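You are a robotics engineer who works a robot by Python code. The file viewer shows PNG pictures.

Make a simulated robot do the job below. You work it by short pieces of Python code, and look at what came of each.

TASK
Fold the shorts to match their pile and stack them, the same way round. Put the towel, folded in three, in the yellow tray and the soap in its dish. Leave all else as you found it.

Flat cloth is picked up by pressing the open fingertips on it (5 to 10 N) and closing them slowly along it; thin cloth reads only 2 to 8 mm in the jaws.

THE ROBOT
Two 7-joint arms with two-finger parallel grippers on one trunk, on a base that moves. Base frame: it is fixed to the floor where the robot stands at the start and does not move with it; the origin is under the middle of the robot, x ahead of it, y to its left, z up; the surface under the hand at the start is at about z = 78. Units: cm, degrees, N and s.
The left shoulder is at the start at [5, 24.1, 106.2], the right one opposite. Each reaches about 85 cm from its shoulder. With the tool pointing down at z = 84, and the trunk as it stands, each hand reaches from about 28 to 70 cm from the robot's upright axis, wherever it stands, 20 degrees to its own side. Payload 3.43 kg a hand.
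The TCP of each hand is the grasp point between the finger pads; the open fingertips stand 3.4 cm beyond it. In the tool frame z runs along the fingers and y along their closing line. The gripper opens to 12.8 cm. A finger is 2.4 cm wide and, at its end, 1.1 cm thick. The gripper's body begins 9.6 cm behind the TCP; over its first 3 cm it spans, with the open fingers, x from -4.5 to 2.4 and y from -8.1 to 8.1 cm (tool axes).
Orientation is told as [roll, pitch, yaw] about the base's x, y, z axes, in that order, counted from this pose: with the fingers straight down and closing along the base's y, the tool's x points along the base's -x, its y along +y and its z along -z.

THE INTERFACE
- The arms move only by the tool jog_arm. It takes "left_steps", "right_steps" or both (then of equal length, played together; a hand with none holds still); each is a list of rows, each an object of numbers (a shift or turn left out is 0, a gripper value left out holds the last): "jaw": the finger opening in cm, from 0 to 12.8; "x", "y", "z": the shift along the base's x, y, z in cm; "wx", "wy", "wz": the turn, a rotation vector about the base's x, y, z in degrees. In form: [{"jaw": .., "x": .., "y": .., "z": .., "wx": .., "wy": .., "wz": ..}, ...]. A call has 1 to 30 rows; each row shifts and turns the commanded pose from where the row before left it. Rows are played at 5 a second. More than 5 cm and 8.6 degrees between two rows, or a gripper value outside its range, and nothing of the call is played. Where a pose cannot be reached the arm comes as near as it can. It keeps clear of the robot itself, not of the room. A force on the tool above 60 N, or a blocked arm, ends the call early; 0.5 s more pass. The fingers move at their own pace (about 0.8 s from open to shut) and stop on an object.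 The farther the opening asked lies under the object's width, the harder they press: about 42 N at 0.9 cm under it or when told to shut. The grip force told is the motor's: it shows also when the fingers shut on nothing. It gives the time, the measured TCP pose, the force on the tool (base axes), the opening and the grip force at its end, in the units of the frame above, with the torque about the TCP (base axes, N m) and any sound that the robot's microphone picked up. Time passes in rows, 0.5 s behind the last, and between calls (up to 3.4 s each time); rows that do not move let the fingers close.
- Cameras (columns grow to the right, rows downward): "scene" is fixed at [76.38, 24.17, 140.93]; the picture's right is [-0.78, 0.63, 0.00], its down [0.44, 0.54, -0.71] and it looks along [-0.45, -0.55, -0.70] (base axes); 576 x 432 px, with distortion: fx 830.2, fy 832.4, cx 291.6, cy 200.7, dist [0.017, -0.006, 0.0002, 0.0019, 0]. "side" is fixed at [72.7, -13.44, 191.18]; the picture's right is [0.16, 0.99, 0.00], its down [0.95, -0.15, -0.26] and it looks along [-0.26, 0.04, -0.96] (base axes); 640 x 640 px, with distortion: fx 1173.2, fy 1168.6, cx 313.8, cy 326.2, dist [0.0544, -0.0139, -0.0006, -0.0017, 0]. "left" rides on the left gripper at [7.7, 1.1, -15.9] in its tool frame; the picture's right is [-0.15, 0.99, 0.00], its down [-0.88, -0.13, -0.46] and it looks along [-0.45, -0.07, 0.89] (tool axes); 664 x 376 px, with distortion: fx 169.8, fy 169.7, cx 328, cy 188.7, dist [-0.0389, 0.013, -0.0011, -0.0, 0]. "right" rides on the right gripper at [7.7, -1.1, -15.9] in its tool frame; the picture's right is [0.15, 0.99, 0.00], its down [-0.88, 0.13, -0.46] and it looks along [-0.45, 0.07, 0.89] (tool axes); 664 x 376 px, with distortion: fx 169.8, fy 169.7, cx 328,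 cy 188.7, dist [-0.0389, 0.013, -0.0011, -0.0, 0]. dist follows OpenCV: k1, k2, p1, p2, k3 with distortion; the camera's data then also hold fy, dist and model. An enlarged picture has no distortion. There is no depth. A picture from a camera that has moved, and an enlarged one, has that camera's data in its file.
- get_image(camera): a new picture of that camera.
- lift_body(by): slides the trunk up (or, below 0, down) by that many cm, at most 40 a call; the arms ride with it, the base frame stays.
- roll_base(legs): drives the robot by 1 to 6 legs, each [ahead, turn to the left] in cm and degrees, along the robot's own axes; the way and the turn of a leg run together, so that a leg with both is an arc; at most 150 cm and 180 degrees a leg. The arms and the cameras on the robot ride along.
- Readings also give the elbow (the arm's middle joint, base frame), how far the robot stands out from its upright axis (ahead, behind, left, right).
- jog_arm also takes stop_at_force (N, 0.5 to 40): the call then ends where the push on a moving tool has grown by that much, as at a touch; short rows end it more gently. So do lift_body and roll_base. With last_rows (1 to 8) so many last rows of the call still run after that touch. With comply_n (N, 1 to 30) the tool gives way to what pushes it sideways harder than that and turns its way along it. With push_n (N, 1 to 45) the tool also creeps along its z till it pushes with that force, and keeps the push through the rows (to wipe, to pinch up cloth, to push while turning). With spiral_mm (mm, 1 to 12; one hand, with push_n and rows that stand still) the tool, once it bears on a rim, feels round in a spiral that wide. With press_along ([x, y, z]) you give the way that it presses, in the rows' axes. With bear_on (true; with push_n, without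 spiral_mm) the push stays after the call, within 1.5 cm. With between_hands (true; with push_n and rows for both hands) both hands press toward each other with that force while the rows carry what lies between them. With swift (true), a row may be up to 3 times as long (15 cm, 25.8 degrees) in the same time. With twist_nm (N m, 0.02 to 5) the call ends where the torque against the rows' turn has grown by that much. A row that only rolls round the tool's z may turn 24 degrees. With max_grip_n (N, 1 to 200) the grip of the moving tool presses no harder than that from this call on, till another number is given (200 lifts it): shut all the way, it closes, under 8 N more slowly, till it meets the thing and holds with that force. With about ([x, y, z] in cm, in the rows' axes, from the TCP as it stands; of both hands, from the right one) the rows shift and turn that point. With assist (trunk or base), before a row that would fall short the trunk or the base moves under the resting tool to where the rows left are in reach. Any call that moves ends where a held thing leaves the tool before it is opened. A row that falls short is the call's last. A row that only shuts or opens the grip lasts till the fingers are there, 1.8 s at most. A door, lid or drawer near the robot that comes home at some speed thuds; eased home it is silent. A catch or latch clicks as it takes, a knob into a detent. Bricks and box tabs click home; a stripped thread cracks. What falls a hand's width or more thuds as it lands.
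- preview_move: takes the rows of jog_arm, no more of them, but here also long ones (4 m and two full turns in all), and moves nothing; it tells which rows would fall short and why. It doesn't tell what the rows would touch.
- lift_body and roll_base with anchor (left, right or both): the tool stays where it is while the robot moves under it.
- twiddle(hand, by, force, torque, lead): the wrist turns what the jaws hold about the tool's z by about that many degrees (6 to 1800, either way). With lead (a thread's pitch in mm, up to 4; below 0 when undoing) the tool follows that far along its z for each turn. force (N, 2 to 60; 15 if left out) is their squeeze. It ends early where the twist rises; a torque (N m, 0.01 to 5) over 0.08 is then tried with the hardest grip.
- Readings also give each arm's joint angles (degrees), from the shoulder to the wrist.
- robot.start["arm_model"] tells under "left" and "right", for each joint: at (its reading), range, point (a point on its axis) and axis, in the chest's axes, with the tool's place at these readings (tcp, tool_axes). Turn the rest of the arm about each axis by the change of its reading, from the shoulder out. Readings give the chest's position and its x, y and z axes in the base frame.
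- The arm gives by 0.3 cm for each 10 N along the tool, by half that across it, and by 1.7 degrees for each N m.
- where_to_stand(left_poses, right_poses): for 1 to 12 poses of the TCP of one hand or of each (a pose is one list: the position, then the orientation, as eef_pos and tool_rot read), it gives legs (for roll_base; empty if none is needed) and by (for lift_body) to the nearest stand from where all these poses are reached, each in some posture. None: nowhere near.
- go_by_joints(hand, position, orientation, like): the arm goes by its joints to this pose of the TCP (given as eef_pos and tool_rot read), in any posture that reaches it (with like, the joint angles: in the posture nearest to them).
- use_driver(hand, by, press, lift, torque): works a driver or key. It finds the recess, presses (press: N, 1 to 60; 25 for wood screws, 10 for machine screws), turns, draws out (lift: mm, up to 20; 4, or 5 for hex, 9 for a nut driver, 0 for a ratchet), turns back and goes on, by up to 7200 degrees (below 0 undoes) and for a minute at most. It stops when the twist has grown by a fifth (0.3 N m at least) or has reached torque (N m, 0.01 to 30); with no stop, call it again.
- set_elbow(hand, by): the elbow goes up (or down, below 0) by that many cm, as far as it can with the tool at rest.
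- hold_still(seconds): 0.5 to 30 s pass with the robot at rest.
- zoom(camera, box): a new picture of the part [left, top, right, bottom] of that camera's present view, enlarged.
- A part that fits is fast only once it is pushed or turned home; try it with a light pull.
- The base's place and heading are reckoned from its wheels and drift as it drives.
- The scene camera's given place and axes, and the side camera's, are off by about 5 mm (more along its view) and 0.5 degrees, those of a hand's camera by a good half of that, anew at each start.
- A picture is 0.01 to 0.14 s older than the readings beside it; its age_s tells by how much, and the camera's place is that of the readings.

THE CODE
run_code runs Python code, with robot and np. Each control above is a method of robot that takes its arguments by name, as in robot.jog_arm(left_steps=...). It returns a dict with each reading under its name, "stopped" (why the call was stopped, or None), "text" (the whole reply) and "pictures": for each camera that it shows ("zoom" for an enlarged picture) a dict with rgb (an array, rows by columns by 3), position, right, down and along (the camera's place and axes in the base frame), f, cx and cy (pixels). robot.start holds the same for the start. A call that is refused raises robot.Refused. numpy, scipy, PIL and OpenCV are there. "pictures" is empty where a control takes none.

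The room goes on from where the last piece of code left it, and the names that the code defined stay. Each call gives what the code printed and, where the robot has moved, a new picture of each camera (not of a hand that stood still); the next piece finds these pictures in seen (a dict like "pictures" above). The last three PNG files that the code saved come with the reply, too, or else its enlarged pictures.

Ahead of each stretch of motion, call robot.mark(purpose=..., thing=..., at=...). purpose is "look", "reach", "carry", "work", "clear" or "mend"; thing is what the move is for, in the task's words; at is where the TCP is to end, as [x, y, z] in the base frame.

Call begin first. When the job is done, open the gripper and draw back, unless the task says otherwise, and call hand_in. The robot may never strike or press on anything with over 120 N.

Request:
begin()

```text
The code runs in /workdir/runs/start0.
time: 0.0
left_eef_pos: [43.74, 5.09, 94.04]
left_tool_rot: [0.0, 0.0, -0.1]
left_ft_force: [0.0, 0.0, 0.0]
left_torque: [0.0, 0.0, 0.0]
left_opening: 12.79
left_grip_force: 0.1
left_joint angles: [98.1, 20.0, -79.4, 93.7, -81.3, 102.7, -104.7]
left_elbow: [34.5, 32.9, 110.8]
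right_eef_pos: [50.22, -12.59, 93.7]
right_tool_rot: [0.2, -0.2, 0.0]
right_ft_force: [0.0, 0.0, 0.0]
right_torque: [0.0, 0.0, 0.0]
right_opening: 12.79
right_grip_force: 0.0
right_joint angles: [103.1, 27.6, -89.0, 84.4, -79.1, 97.9, -122.3]
right_elbow: [32.7, -36.7, 112.7]
trunk travel left (down, up): [-23.3, 16.8]
robot x, y, heading: [0.05, -0.21, 0.0]
stands out: [55.0, 28.0, 39.0, 43.0]
chest position: [0.0, 0.0, 106.18]
chest axes: [[1.0, 0.0, 0.0], [0.0, 1.0, 0.0], [0.0, 0.0, 1.0]]
at 0 s; pictures: scene, right, left, side
```

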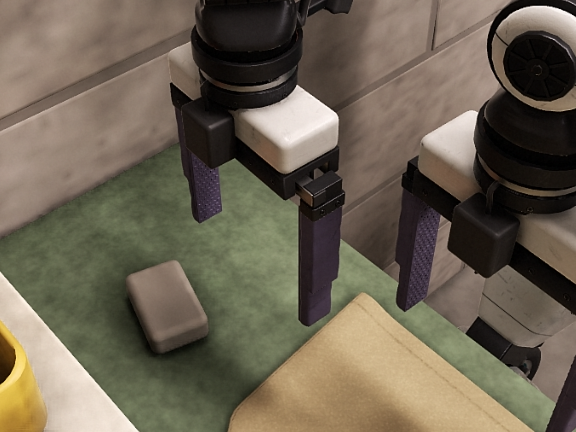

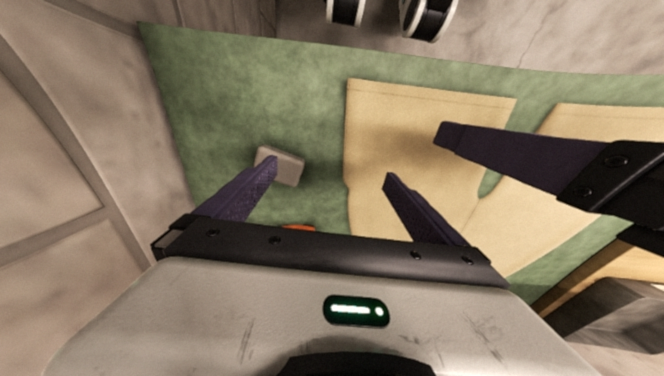

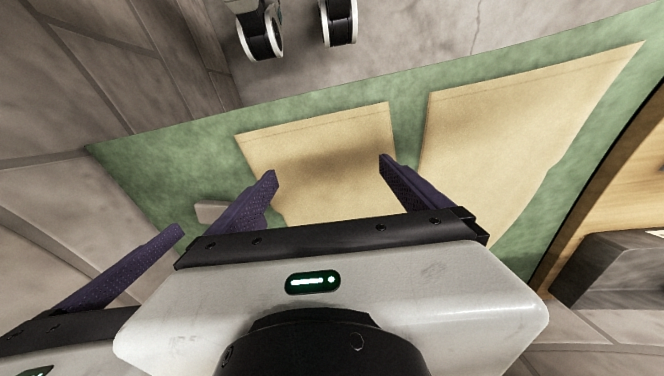

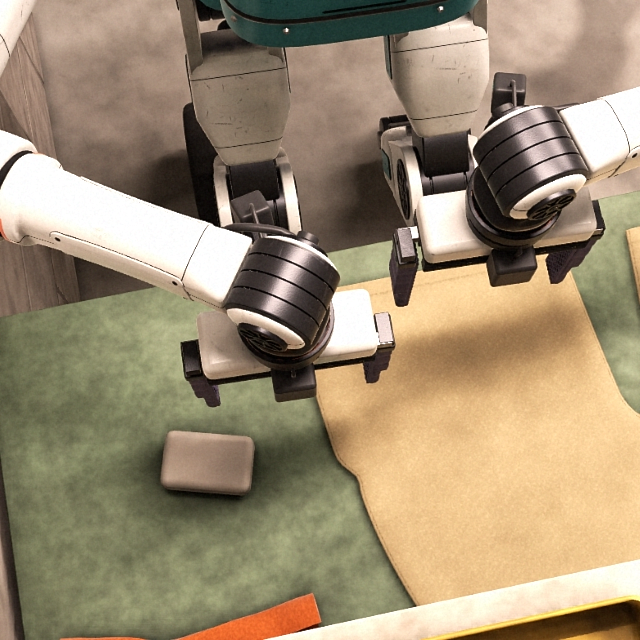

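```python
import os, json
from PIL import Image
print(robot.start.keys())
for k,v in robot.start.items():
    if k not in ('pictures','text'): print(k, v)
for c,p in robot.start['pictures'].items():
    print(c, {k:(v if k!='rgb' else v.shape) for k,v in p.items()})
print(os.listdir('.'))
for c in ['left','right']:
    im=Image.fromarray(robot.start['pictures'][c]['rgb']).resize((1992,1128),Image.LANCZOS); im.save(f'{c}0.png')
```

```text
dict_keys(['stopped', 'text', 'time', 'left_eef_pos', 'left_tool_rot', 'left_ft_force', 'left_torque', 'left_opening', 'left_grip_force', 'left_joint angles', 'left_elbow', 'right_eef_pos', 'right_tool_rot', 'right_ft_force', 'right_torque', 'right_opening', 'right_grip_force', 'right_joint angles', 'right_elbow', 'trunk travel left (down, up)', 'robot x, y, heading', 'stands out', 'chest position', 'chest axes', 'pictures', 'arm_model'])
stopped None
time 0.0
left_eef_pos [43.74, 5.09, 94.04]
left_tool_rot [0.0, 0.0, -0.1]
left_ft_force [0.0, 0.0, 0.0]
left_torque [0.0, 0.0, 0.0]
left_opening 12.79
left_grip_force 0.1
left_joint angles [98.1, 20.0, -79.4, 93.7, -81.3, 102.7, -104.7]
left_elbow [34.5, 32.9, 110.8]
right_eef_pos [50.22, -12.59, 93.7]
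right_tool_rot [0.2, -0.2, 0.0]
right_ft_force [0.0, 0.0, 0.0]
right_torque [0.0, 0.0, 0.0]
right_opening 12.79
right_grip_force 0.0
right_joint angles [103.1, 27.6, -89.0, 84.4, -79.1, 97.9, -122.3]
right_elbow [32.7, -36.7, 112.7]
trunk travel left (down, up) [-23.3, 16.8]
robot x, y, heading [0.05, -0.21, 0.0]
stands out [55.0, 28.0, 39.0, 43.0]
chest position [0.0, 0.0, 106.18]
chest axes [[1.0, 0.0, 0.0], [0.0, 1.0, 0.0], [0.0, 0.0, 1.0]]
arm_model {'left': {'at': [98.12, 19.99, -79.44, 93.72, -81.35, 102.66, -104.66], 'range': [[-66.0, 170.0], [-23.0, 147.0], [-147.0, 147.0], [2.0, 144.0], [-164.0, 164.0], [-115.0, 115.0], [-172.0, 172.0]], 'point': [[5.0, 17.67, 0.0], [5.0, 24.11, 0.0], [13.65, 27.29, 1.23], [34.45, 32.86, 4.57], [38.71, 24.36, 6.98], [43.72, 5.1, 11.46], [43.73, 5.1, 5.96]], 'axis': [[0.0, -1.0, 0.0], [-0.1413, 0.0, 0.99], [-0.9303, -0.3418, -0.1328], [0.2009, -0.1723, -0.9643], [-0.2458, 0.9441, -0.2199], [0.9677, 0.2521, 0.0006], [-0.0008, 0.0006, 1.0]], 'slides': [False, False, False, False, False, False, False], 'tcp': [43.74, 5.09, -12.14], 'tool_axes': [[-1.0, 0.0011, -0.0008], [0.0011, 1.0, -0.0006], [0.0008, -0.0006, -1.0]]}, 'right': {'at': [103.15, 27.55, -88.98, 84.4, -79.07, 97.9, -122.31], 'range': [[-66.0, 170.0], [-23.0, 147.0], [-147.0, 147.0], [2.0, 144.0], [-164.0, 164.0], [-115.0, 115.0], [-172.0, 172.0]], 'point': [[5.0, -17.68, 0.0], [5.0, -24.12, 0.0], [13.03, -28.42, 1.88], [32.66, -36.68, 6.5], [39.36, -29.74, 8.23], [50.14, -12.66, 11.12], [50.16, -12.65, 5.62]], 'axis': [[0.0, -1.0, 0.0], [0.2275, 0.0, -0.9738], [0.8633, -0.4626, 0.2017], [-0.2355, -0.0158, 0.9718], [0.5284, 0.8371, 0.1416], [-0.8455, 0.5339, -0.001], [0.0032, 0.0031, -1.0]], 'slides': [False, False, False, False, False, False, False], 'tcp': [50.21, -12.59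, -12.48], 'tool_axes': [[-1.0, -0.0007, -0.0032], [-0.0007, 1.0, 0.0031], [0.0032, 0.0031, -1.0]]}}
scene {'position': array([ 76.38,  24.17, 140.93]), 'right': array([-0.7763,  0.6304,  0.    ]), 'down': array([ 0.4421,  0.5443, -0.7129]), 'along': array([-0.4494, -0.5534, -0.7012]), 'f': 830.2, 'cx': 291.6, 'cy': 200.7, 'fy': 832.4, 'dist': array([ 0.017 , -0.006 ,  0.0002,  0.0019,  0.    ]), 'model': 'radial', 'age_s': 0.045, 'rgb': (432, 576, 3)}
right {'position': array([ 42.45, -13.78, 109.6 ]), 'right': array([-0.1474,  0.9891,  0.0016]), 'down': array([0.879 , 0.1302, 0.4586]), 'along': array([ 0.4534,  0.069 , -0.8886]), 'f': 169.8, 'cx': 328.0, 'cy': 188.7, 'fy': 169.7, 'dist': array([-0.0389,  0.013 , -0.0011, -0.    ,  0.    ]), 'model': 'radial', 'age_s': 0.034, 'rgb': (376, 664, 3)}
left {'position': array([ 36.05,   6.27, 109.99]), 'right': array([ 0.1477,  0.9891, -0.0016]), 'down': array([ 0.8801, -0.1306,  0.4565]), 'along': array([ 0.4512, -0.0689, -0.8897]), 'f': 169.8, 'cx': 328.0, 'cy': 188.7, 'fy': 169.7, 'dist': array([-0.0389,  0.013 , -0.0011, -0.    ,  0.    ]), 'model': 'radial', 'age_s': 0.041, 'rgb': (376, 664, 3)}
side {'position': array([ 72.7 , -13.44, 191.18]), 'right': array([0.1556, 0.9878, 0.    ]), 'down': array([ 0.9531, -0.1501, -0.2628]), 'along': array([-0.2596,  0.0409, -0.9648]), 'f': 1173.2, 'cx': 313.8, 'cy': 326.2, 'fy': 1168.6, 'dist': array([ 0.0544, -0.0139, -0.0006, -0.0017,  0.    ]), 'model': 'radial', 'age_s': 0.043, 'rgb': (640, 640, 3)}
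['now.json', '.link', '.new', '.mark', '.shown', 'printed.txt', 'pics']
at 0 s; pictures: left0.png, right0.png
```

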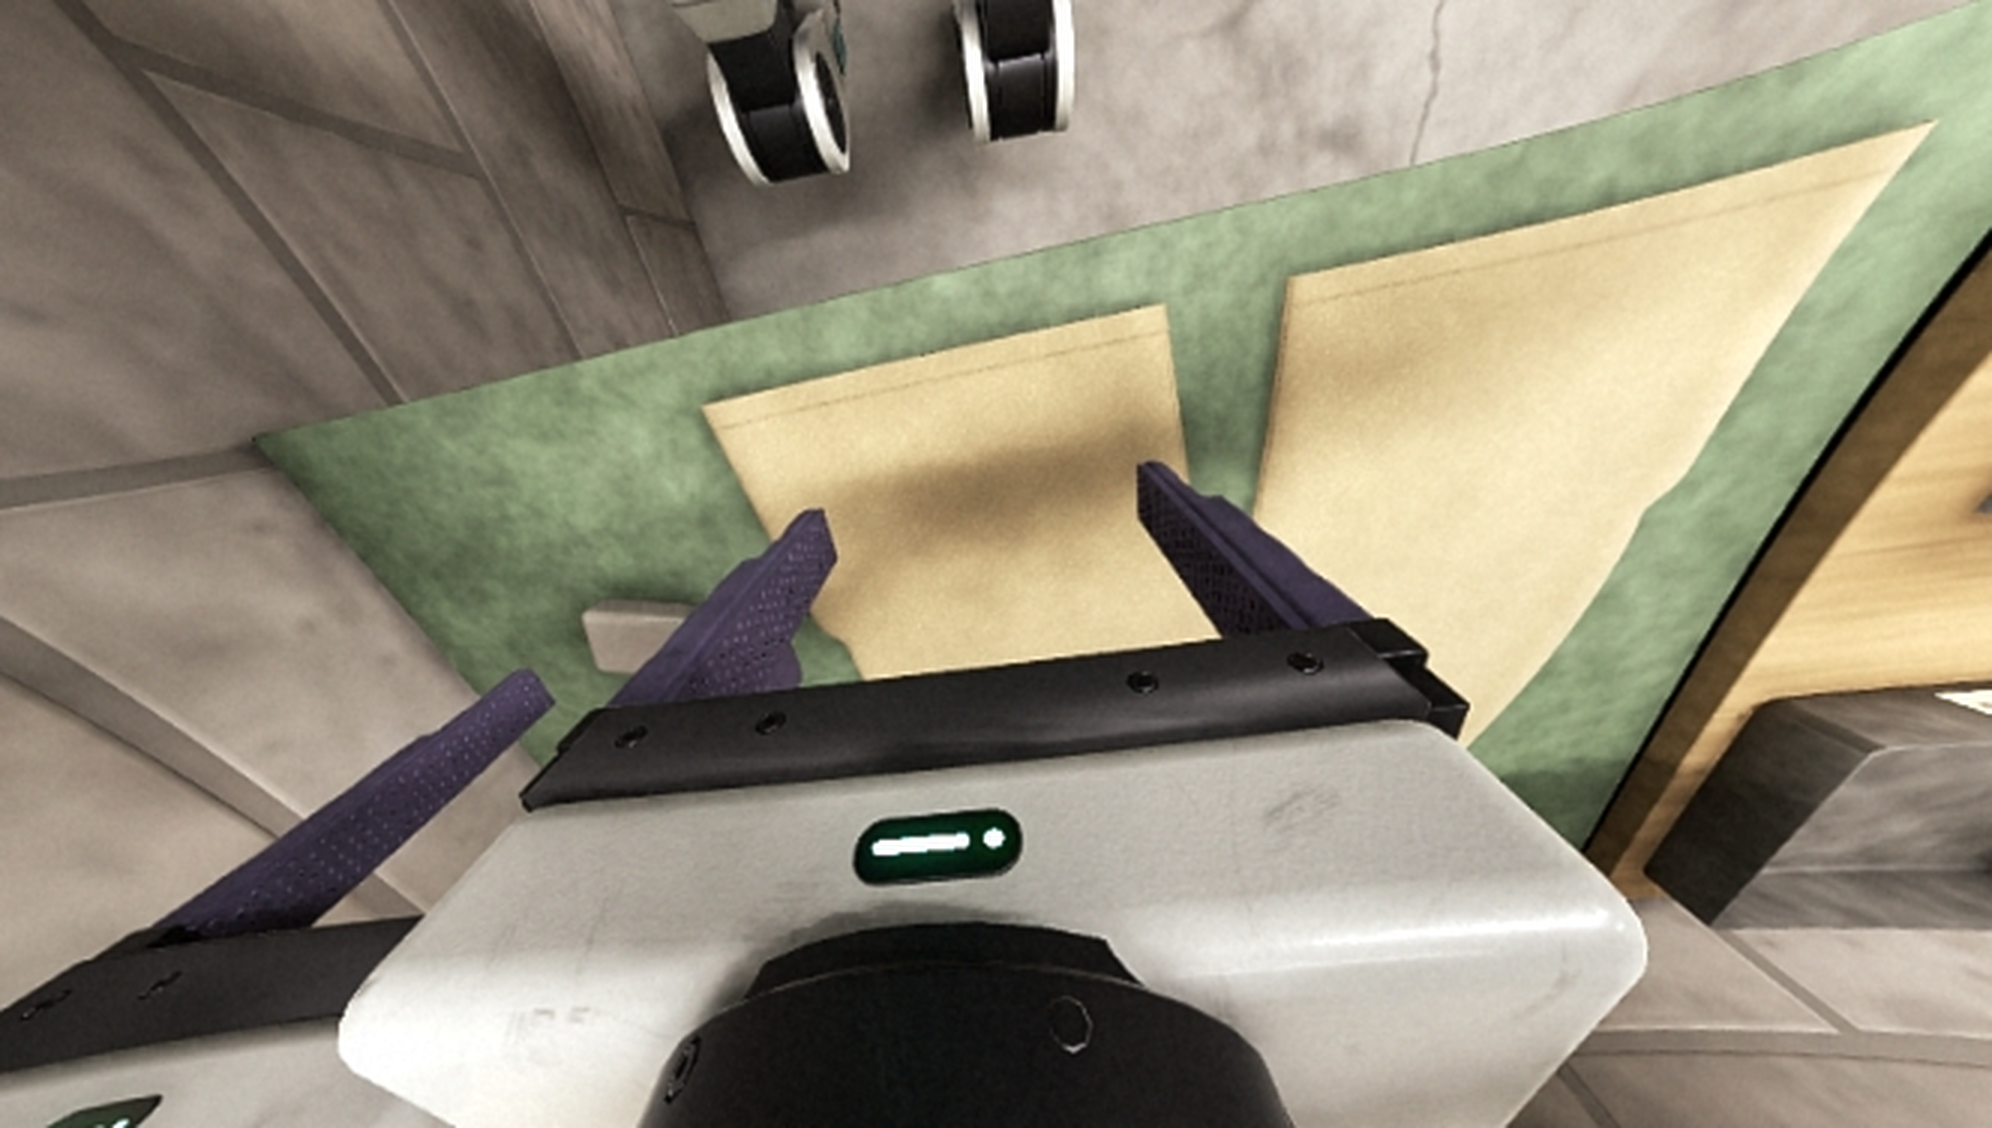

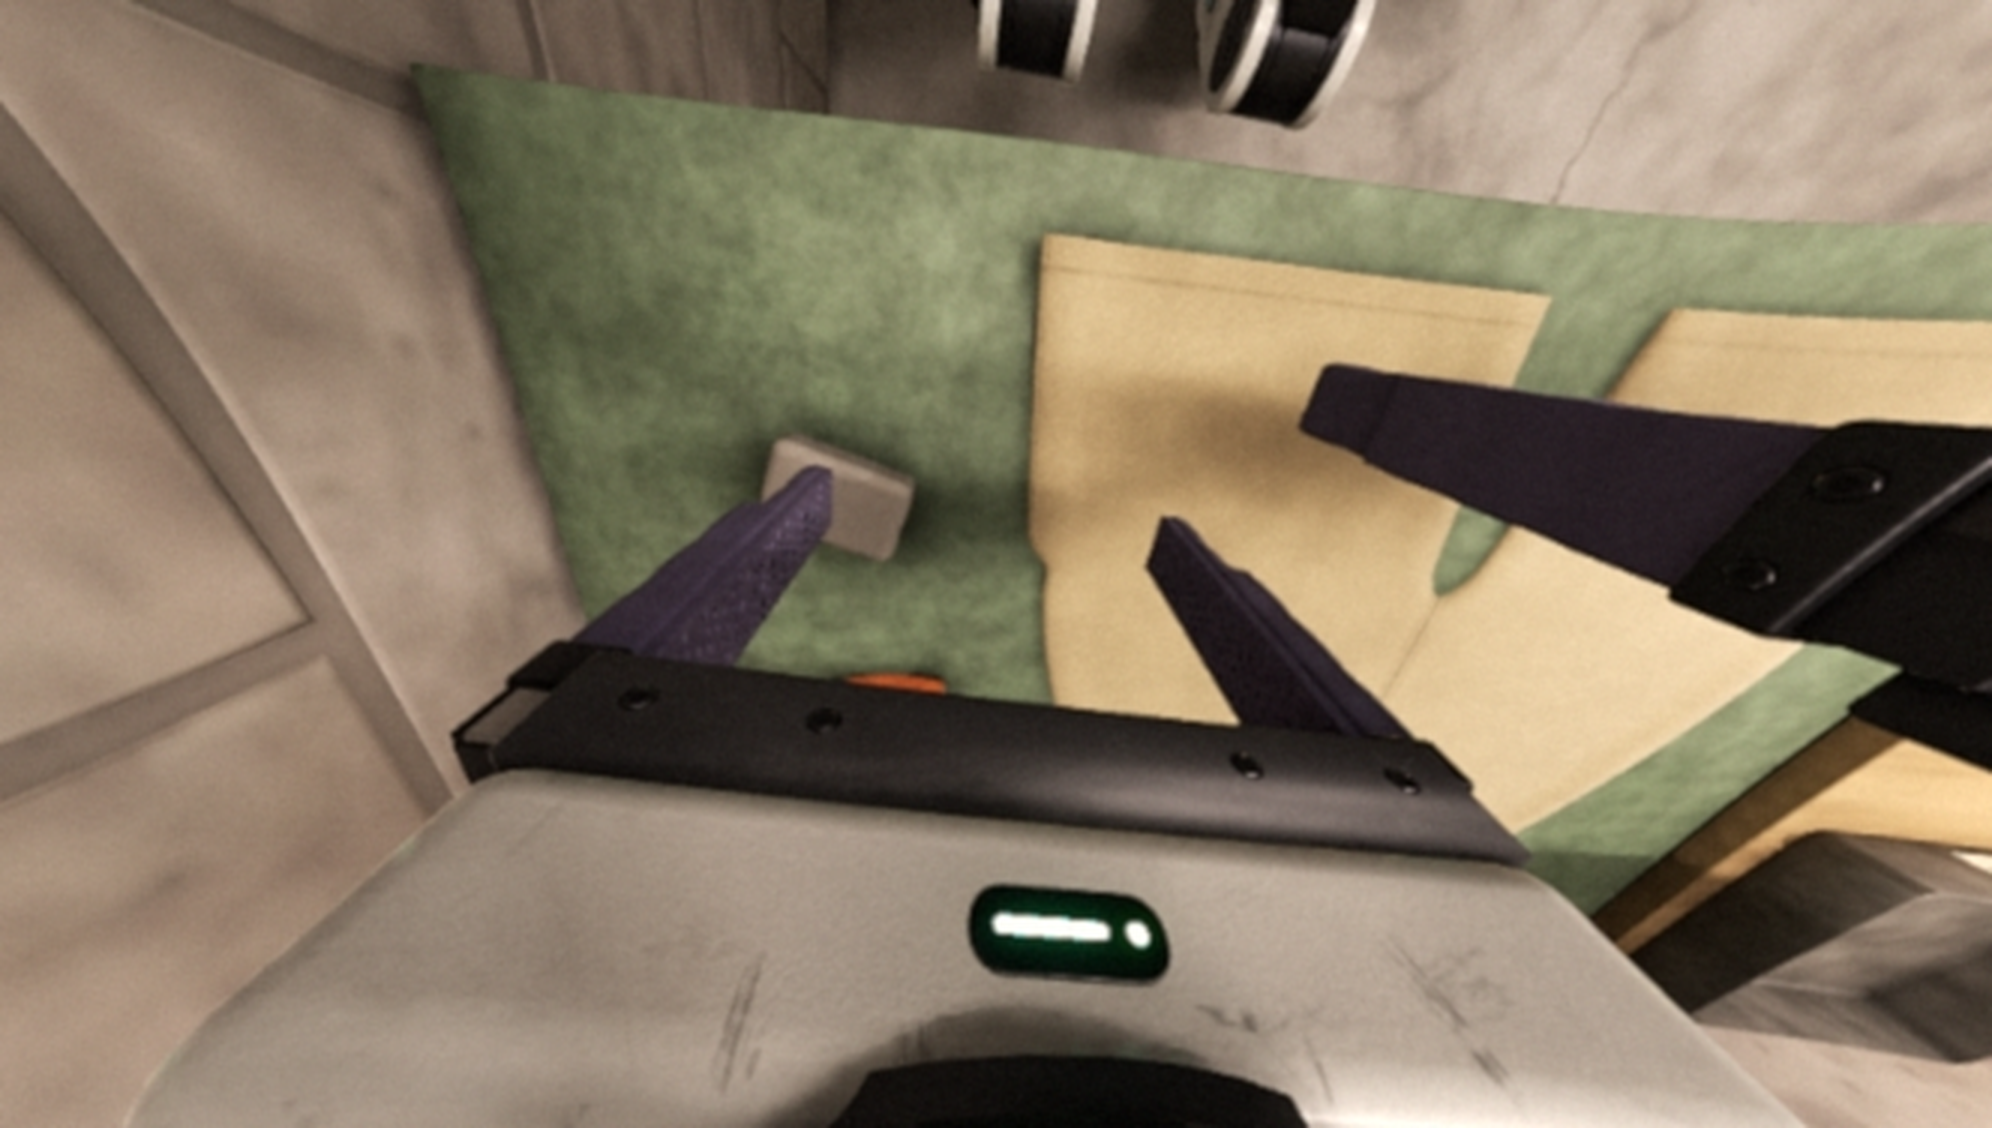

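```python
import cv2
from scipy.spatial.transform import Rotation as Rot
def K(p):
    return np.array([[p['f'],0,p['cx']],[0,p.get('fy',p['f']),p['cy']],[0,0,1.]])
def D(p):
    d=p.get('dist',None)
    return np.zeros(5) if d is None else np.array(d,float)
def Rm(p): return np.array([p['right'],p['down'],p['along']],float)
def ray(p,u,v):
    n=cv2.undistortPointsIter(np.array([[[u,v]]],float),K(p),D(p),None,None,(3,100,1e-9))[0,0]
    d=Rm(p).T@np.array([n[0],n[1],1]); return d/np.linalg.norm(d)
def bp(p,u,v,z=78):
    d=ray(p,u,v); o=np.array(p['position']); return o+d*(z-o[2])/d[2]
def proj(p,P):
    P=np.atleast_2d(np.array(P,float)); c=(P-np.array(p['position']))@Rm(p).T
    x=c[:,0]/c[:,2]; y=c[:,1]/c[:,2]; k1,k2,p1,p2,k3=D(p); r2=x*x+y*y
    s=1+k1*r2+k2*r2**2+k3*r2**3
    xd=x*s+2*p1*x*y+p2*(r2+2*x*x); yd=y*s+p1*(r2+2*y*y)+2*p2*x*y
    Km=K(p); out=np.c_[Km[0,0]*xd+Km[0,2],Km[1,1]*yd+Km[1,2]]
    out[(c[:,2]<=0)|(r2>8)]=-1e4
    return out
def tri(obs):
    A=np.zeros((3,3)); b=np.zeros(3)
    for p,u,v in obs:
        d=ray(p,u,v); M=np.eye(3)-np.outer(d,d); A+=M; b+=M@np.array(p['position'])
    X=np.linalg.solve(A,b)
    return X,[float(np.round(np.linalg.norm(np.cross(X-np.array(p['position']),ray(p,u,v))),2)) for p,u,v in obs]
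def ortho(p,z=78,xr=(20,100),yr=(-50,60),s=10,grid=10,name=None):
    # picture: up = +x, left = +y
    xs=np.arange(xr[1],xr[0],-1/s); ys=np.arange(yr[1],yr[0],-1/s)
    X,Y=np.meshgrid(xs,ys,indexing='ij')
    uv=proj(p,np.c_[X.ravel(),Y.ravel(),np.full(X.size,z)]).astype(np.float32)
    im=cv2.remap(p['rgb'],uv[:,0].reshape(X.shape),uv[:,1].reshape(X.shape),cv2.INTER_CUBIC)
    im=np.ascontiguousarray(im)
    if grid:
        ov=im.copy()
        for x in range(int(np.ceil(xr[0]/grid))*grid,int(xr[1])+1,grid):
            r=int(round((xr[1]-x)*s)); cv2.line(ov,(0,r),(im.shape[1],r),(0,255,255),1)
        for y in range(int(np.ceil(yr[0]/grid))*grid,int(yr[1])+1,grid):
            c=int(round((yr[1]-y)*s)); cv2.line(ov,(c,0),(c,im.shape[0]),(0,255,255),1)
        im=cv2.addWeighted(ov,0.4,im,0.6,0)
        for x in range(int(np.ceil(xr[0]/grid))*grid,int(xr[1])+1,grid):
            r=int(round((xr[1]-x)*s)); cv2.putText(im,f'x{x}',(2,r-2),0,0.45,(255,0,0),1)
        for y in range(int(np.ceil(yr[0]/grid))*grid,int(yr[1])+1,grid):
            c=int(round((yr[1]-y)*s)); cv2.putText(im,f'y{y}',(c+2,14),0,0.45,(255,0,0),1)
    if name: Image.fromarray(im).save(name)
    return im
S0=robot.start['pictures']
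ortho(S0['side'],name='a.png');ortho(S0['left'],name='b.png',yr=(-50,90));ortho(S0['right'],name='c.png',yr=(-50,90));
print(tri([(S0['side'],(162+171)/2,460),(S0['scene'],150,268)]))
print('corner hem', tri([(S0['scene'],362,292),(S0['left'],704/3,405/3),(S0['right'],1045/3,235/3)]))
```

```text
(array([ 54.0025355 , -24.55850184,  80.96622986]), [0.16, 0.16])
corner hem (array([ 38.76587416, -11.19709385,  78.4264093 ]), [0.16, 0.15, 0.14])
at 0 s; pictures: a.png, b.png, c.png
```

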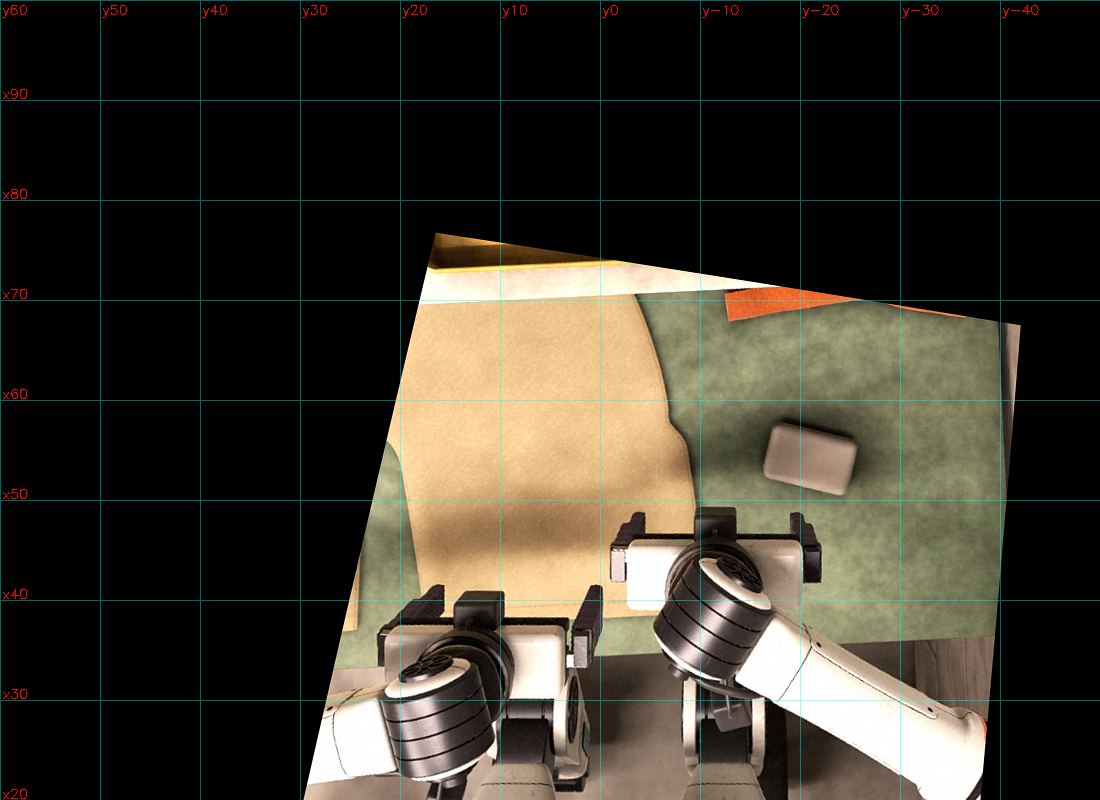

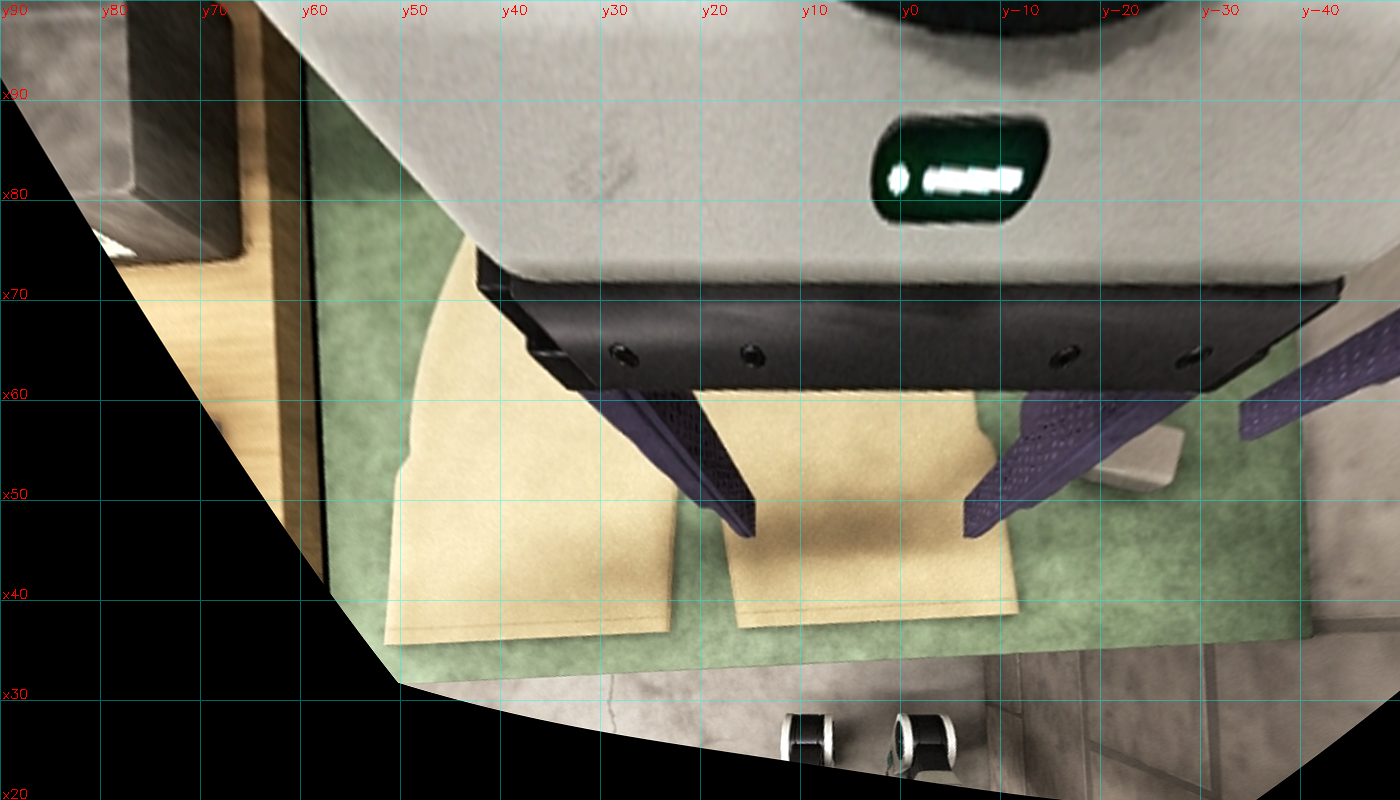

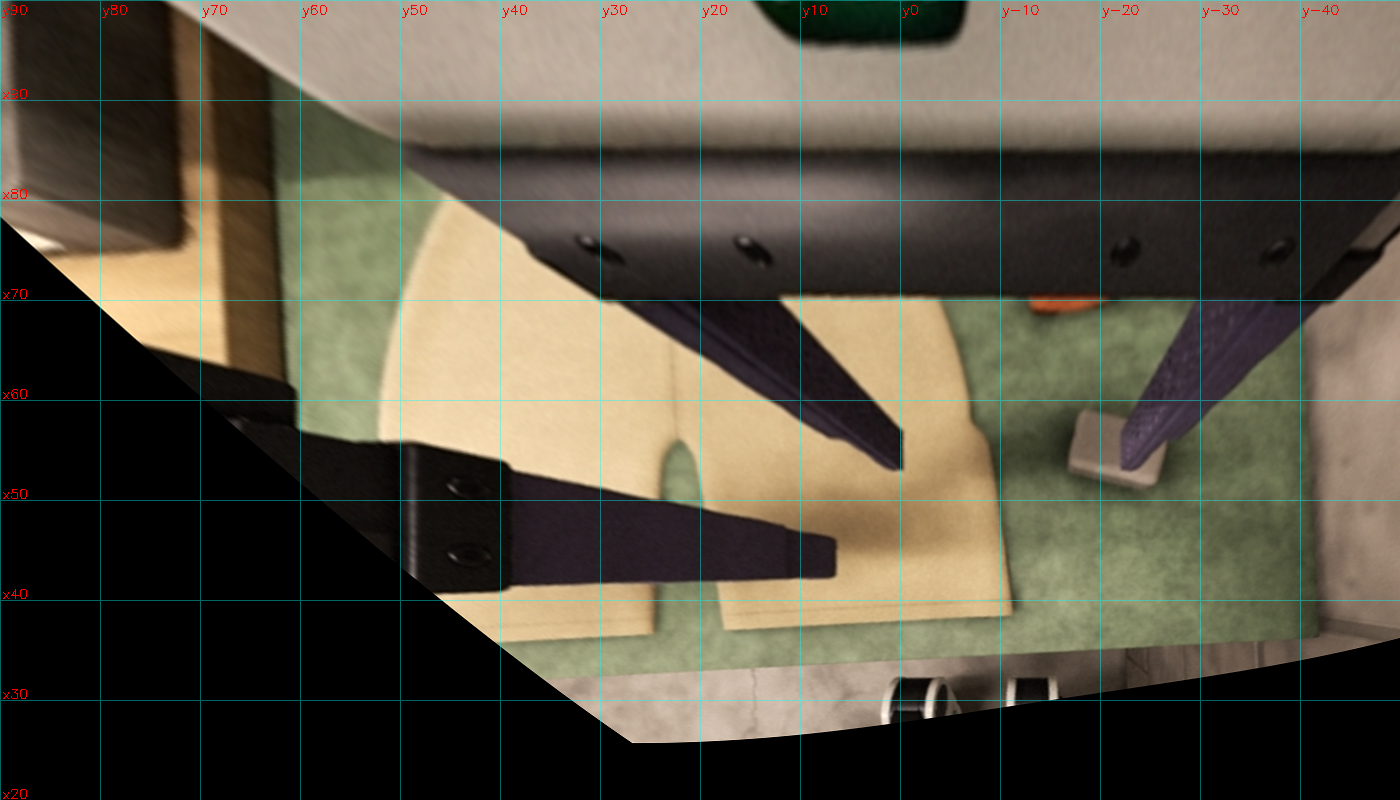

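```python
def plane(p,a,b):
    n=np.cross(ray(p,*a),ray(p,*b)); n/=np.linalg.norm(n); return n,n@np.array(p['position'])
def line2(pl1,pl2,ys):
    out=[]
    for y in ys:
        A=np.array([pl1[0],pl2[0],[0,1,0]]); out.append(np.linalg.solve(A,[pl1[1],pl2[1],y]))
    return np.round(out,1)
print(line2(plane(S0['scene'],(0,274),(136,431)),plane(S0['side'],(275,637),(639,561)),[-10,0,10]))
print('tray rim',line2(plane(S0['scene'],(0,321),(24,350)),plane(S0['side'],(430,637),(630,599)),[-10,0,10]))
z1=robot.zoom(camera='side',box=[0,480,640,640])
z2=robot.zoom(camera='scene',box=[0,220,280,432])
z3=robot.zoom(camera='left',box=[480,100,664,376])
print(z1['text'])
```

```text
[[ 71.5 -10.  111.8]
 [ 71.1   0.  112.5]
 [ 70.6  10.  113.1]]
tray rim [[ 73.4 -10.  114.9]
 [ 73.1   0.  116.5]
 [ 72.8  10.  118.1]]
1.00 times; it has an f, cx and cy of its own
at 0 s; pictures: 002_zoom.png, 003_zoom.png, 004_zoom.png
```

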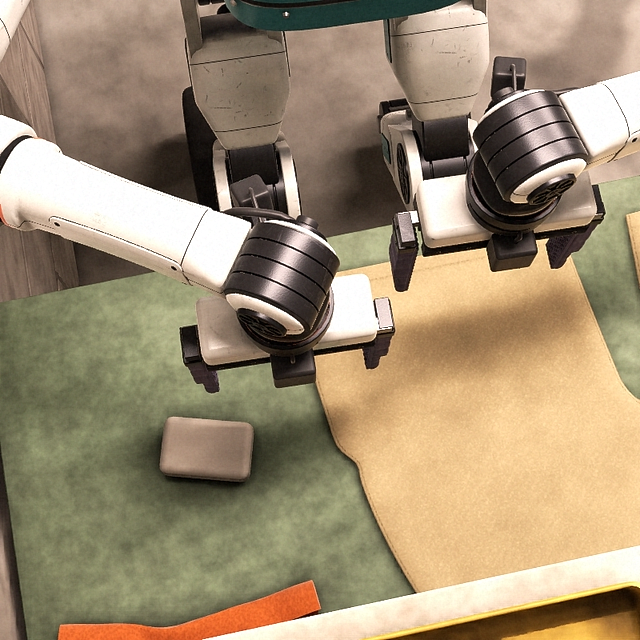

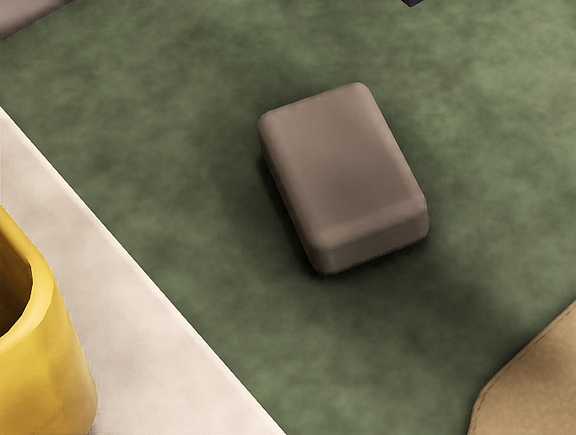

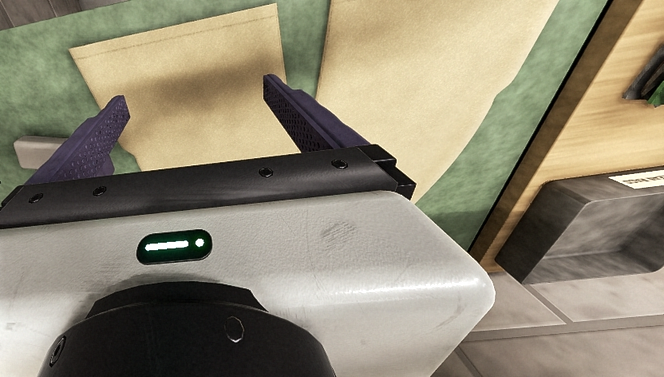

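```python
z1=robot.zoom(camera='left',box=[580,120,664,260])
z2=robot.zoom(camera='right',box=[540,230,664,376])
z3=robot.zoom(camera='side',box=[0,440,200,640])
for z in (z1,z2,z3): print(z['text'], {k:v for k,v in z['pictures']['zoom'].items() if k!='rgb'})
```

```text
2.64 times; it has an f, cx and cy of its own {'position': array([ 36.05,   6.27, 109.99]), 'right': array([ 0.1477,  0.9891, -0.0016]), 'down': array([ 0.8801, -0.1306,  0.4565]), 'along': array([ 0.4512, -0.0689, -0.8897]), 'f': 449.0, 'cx': -269.5, 'cy': 183.5, 'age_s': 0.041}
2.53 times; it has an f, cx and cy of its own {'position': array([ 42.45, -13.78, 109.6 ]), 'right': array([-0.1474,  0.9891,  0.0016]), 'down': array([0.879 , 0.1302, 0.4586]), 'along': array([ 0.4534,  0.069 , -0.8886]), 'f': 429.8, 'cx': -229.5, 'cy': -103.0, 'age_s': 0.034}
3.20 times; it has an f, cx and cy of its own {'position': array([ 72.7 , -13.44, 191.18]), 'right': array([0.1556, 0.9878, 0.    ]), 'down': array([ 0.9531, -0.1501, -0.2628]), 'along': array([-0.2596,  0.0409, -0.9648]), 'f': 3752.7, 'cx': 999.9, 'cy': -363.8, 'age_s': 0.043}
at 0 s; pictures: 005_zoom.png, 006_zoom.png, 007_zoom.png
```

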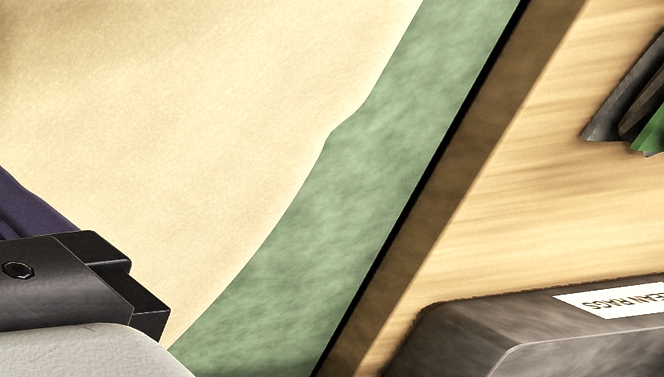

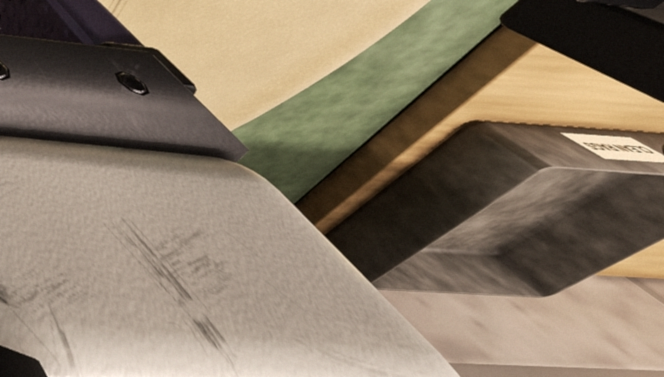

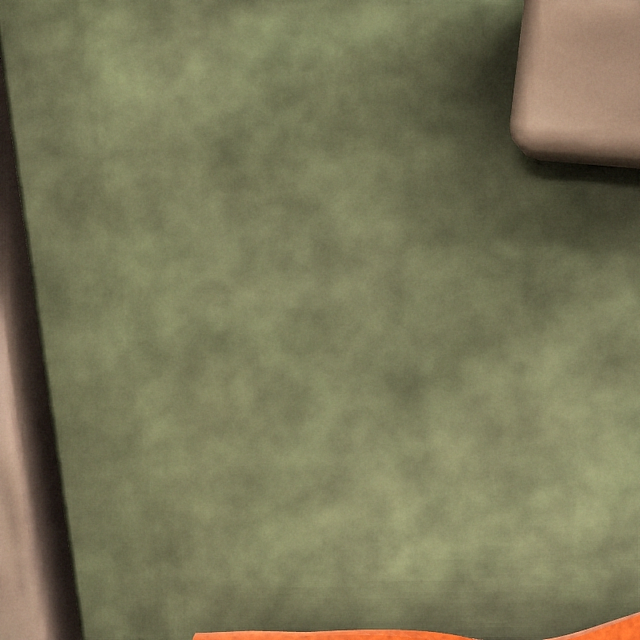

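```python
for uv in [(730,315),(692,218),(667,155)]: print(bp(S0['left'],uv[0]/3,uv[1]/3,0))
for uv in [(828,110),(828,10)]: print(bp(S0['right'],uv[0]/3,uv[1]/3,0))
for uv in [(78,298),(70,250),(48,130)]: print(bp(S0['side'],uv[0],uv[1],0))
print('table corner',tri([(S0['left'],253/3,438/3),(S0['right'],412/3,65/3)]))
print('crotch',tri([(S0['side'],640,415),(S0['right'],1440/3,594/3)]))
zl=robot.zoom(camera='left',box=[0,0,300,170])
zr=robot.zoom(camera='right',box=[0,0,330,230])
zs=robot.zoom(camera='side',box=[0,0,330,330])
```

```text
[ 29.75848231 -43.38535645   0.        ]
[ 1.33019491e+01 -4.45012677e+01  1.42108547e-14]
[  3.82205786 -45.17689173   0.        ]
[ 16.87262423 -43.94358623   0.        ]
[  4.55627598 -44.09053856   0.        ]
[ 10.13256042 -44.03454534   0.        ]
[  1.34361002 -44.47835259   0.        ]
[-21.50866912 -45.93974776   0.        ]
table corner (array([ 36.33190522, -42.40706776,  77.16786961]), [0.07, 0.07])
crotch (array([55.95014992, 21.45966322, 78.51912983]), [0.3, 0.3])
at 0 s; pictures: 008_zoom.png, 009_zoom.png, 010_zoom.png
```

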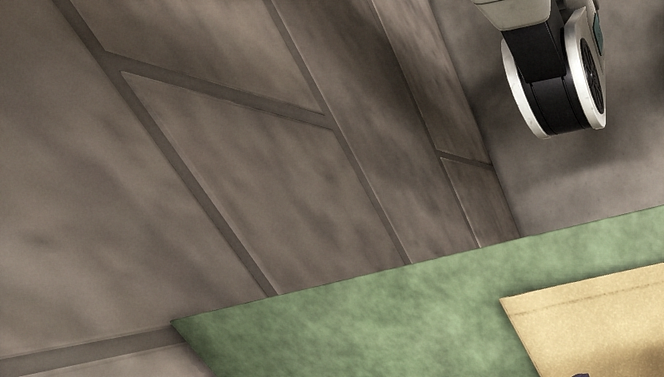

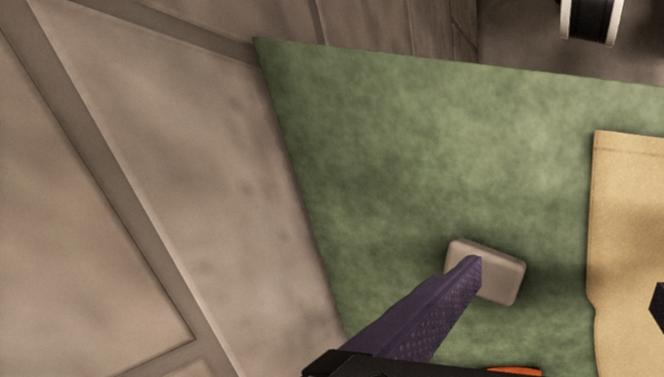

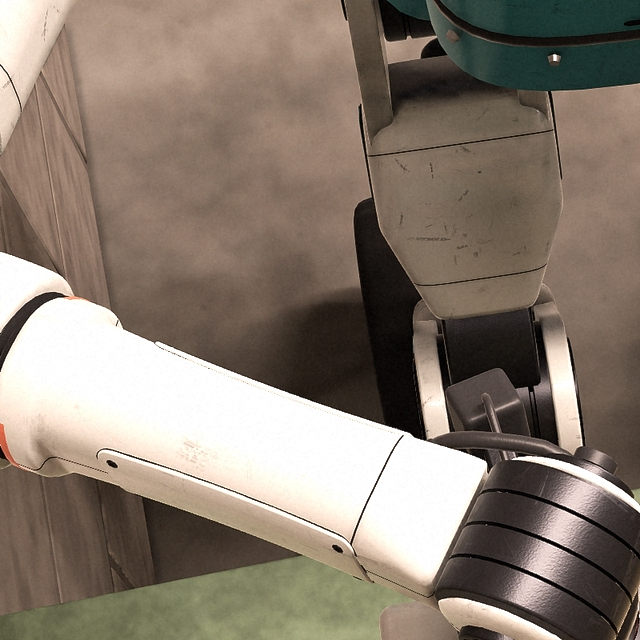

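```python
from scipy.spatial.transform import Slerp
R0=np.diag([-1.,1,-1])
def RT(rpy): return Rot.from_euler('xyz',rpy,degrees=True)
def axes(rpy): return RT(rpy).as_matrix()@R0   # columns: tool x,y,z
ST=dict(robot.start)
def upd(r):
    for k,v in r.items():
        if k not in('pictures','text'): ST[k]=v
    return r
def pose(h): return np.array(ST[h+'_eef_pos'],float), RT(ST[h+'_tool_rot'])
def brief(r=None):
    if r is not None: upd(r)
    s=f"t={ST['time']} stopped={ST['stopped']} base={ST['robot x, y, heading']} chest={ST['chest position']} out={ST['stands out']}\n"
    for h in('left','right'):
        s+=f"  {h}: {ST[h+'_eef_pos']} {ST[h+'_tool_rot']} F={ST[h+'_ft_force']} open={ST[h+'_opening']} grip={ST[h+'_grip_force']} elbow={ST[h+'_elbow']} q={ST[h+'_joint angles']}\n"
    print(s,end='')
    if r is not None:
        known=tuple(k+':' for k in robot.start.keys())
        ex=[l for l in r['text'].split('\n') if not l.startswith(known)]
        if ex: print('  >>',' | '.join(ex))
def torot(o): return o if isinstance(o,Rot) else RT(o)
def seg(p0,r0,p1,r1,n=None,dmax=4.0,amax=7.5,ease=False):
    p0=np.array(p0,float);p1=np.array(p1,float);r0=torot(r0);r1=torot(r1)
    ang=np.degrees((r1*r0.inv()).magnitude())
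    if n is None: n=max(1,int(np.ceil(max(np.linalg.norm(p1-p0)/dmax,ang/amax))))
    sl=Slerp([0,1],Rot.concatenate([r0,r1]))
    ts=np.arange(1,n+1)/n
    return [(p0+(p1-p0)*t, sl(t)) for t in ts]
def path(h,wps,dmax=4.0,amax=7.5):
    p,r=pose(h); out=[]
    for w in wps:
        p1=w[0]; r1=r if w[1] is None else torot(w[1]); n=w[2] if len(w)>2 else None
        out+=seg(p,r,p1,r1,n,dmax,amax); p,r=np.array(p1,float),r1
    return out
def rows(h,poses,jaw=None,start=None):
    p,r=pose(h) if start is None else start; out=[]
    for i,(p1,r1) in enumerate(poses):
        d=np.array(p1)-p; w=(r1*r.inv()).as_rotvec(degrees=True)
        row=dict(x=float(d[0]),y=float(d[1]),z=float(d[2]),wx=float(w[0]),wy=float(w[1]),wz=float(w[2]))
        if jaw is not None:
            j=jaw[i] if hasattr(jaw,'__len__') else jaw
            if j is not None: row['jaw']=float(j)
        out.append(row); p,r=np.array(p1,float),r1
    return out
LOOK=([48,32,128],[0,-42,8])
rw=rows('left',path('left',[LOOK]))
print(len(rw)); print(robot.preview_move(left_steps=rw)['text'])
```

```text
11
every row is in reach
at 0 s; pictures: scene, side
```

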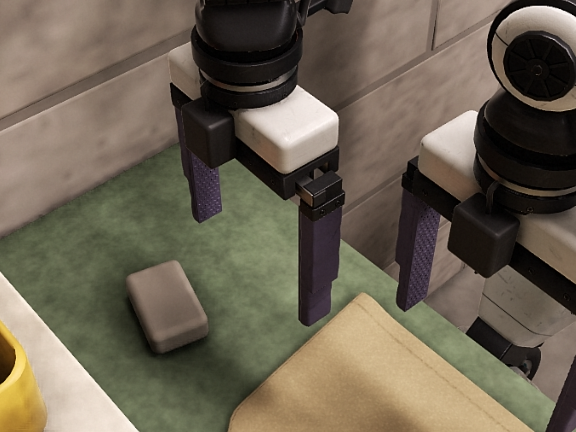

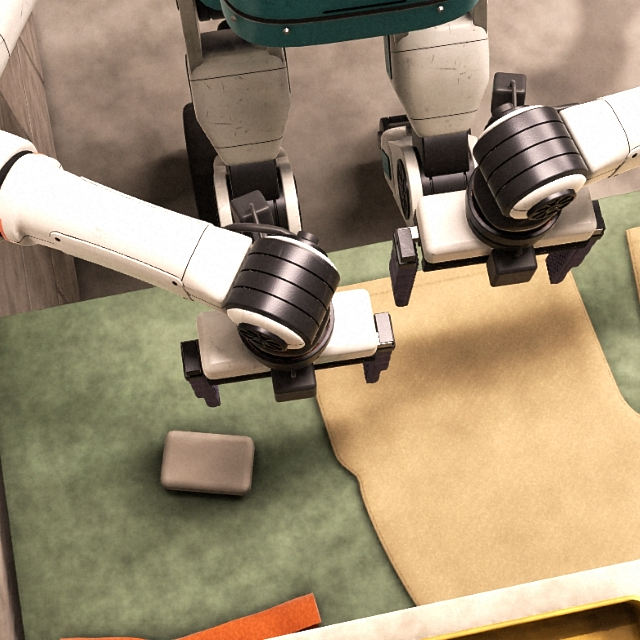

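```python
LOOK=([48,36,126],[0,-46,14])
robot.mark(purpose='look',thing='pile, towel, tray and soap dish',at=LOOK[0])
r=robot.jog_arm(left_steps=rows('left',path('left',[LOOK])))
brief(r)
L1=robot.get_image(camera='left')['pictures']['left']
def big(p,name,s=3,flip=True):
    im=Image.fromarray(p['rgb']); im=im.resize((im.width*s,im.height*s),Image.LANCZOS)
    if flip: im=im.rotate(180)
    im.save(name)
big(L1,'a.png')
```

```text
t=3.0 stopped=None base=[0.05, -0.21, 0.0] chest=[0.0, -0.01, 106.14] out=[55.0, 28.0, 55.0, 43.0]
  left: [47.92, 36.06, 126.01] [-0.2, -45.9, 13.9] F=[-1.3, -1.2, 0.9] open=12.79 grip=0.3 elbow=[17.7, 48.2, 121.1] q=[139.1, 54.5, -83.2, 91.0, -95.5, 105.8, -135.2]
  right: [50.22, -12.6, 93.7] [0.2, -0.2, 0.0] F=[-0.8, 1.1, -0.1] open=12.79 grip=0.0 elbow=[32.7, -36.7, 112.7] q=[103.2, 27.5, -89.0, 84.4, -79.0, 97.9, -122.3]
  >> left joints allow a turn about the tool's z of: [30.0, -300.0]
at 3 s; pictures: scene, left, side, a.png
```

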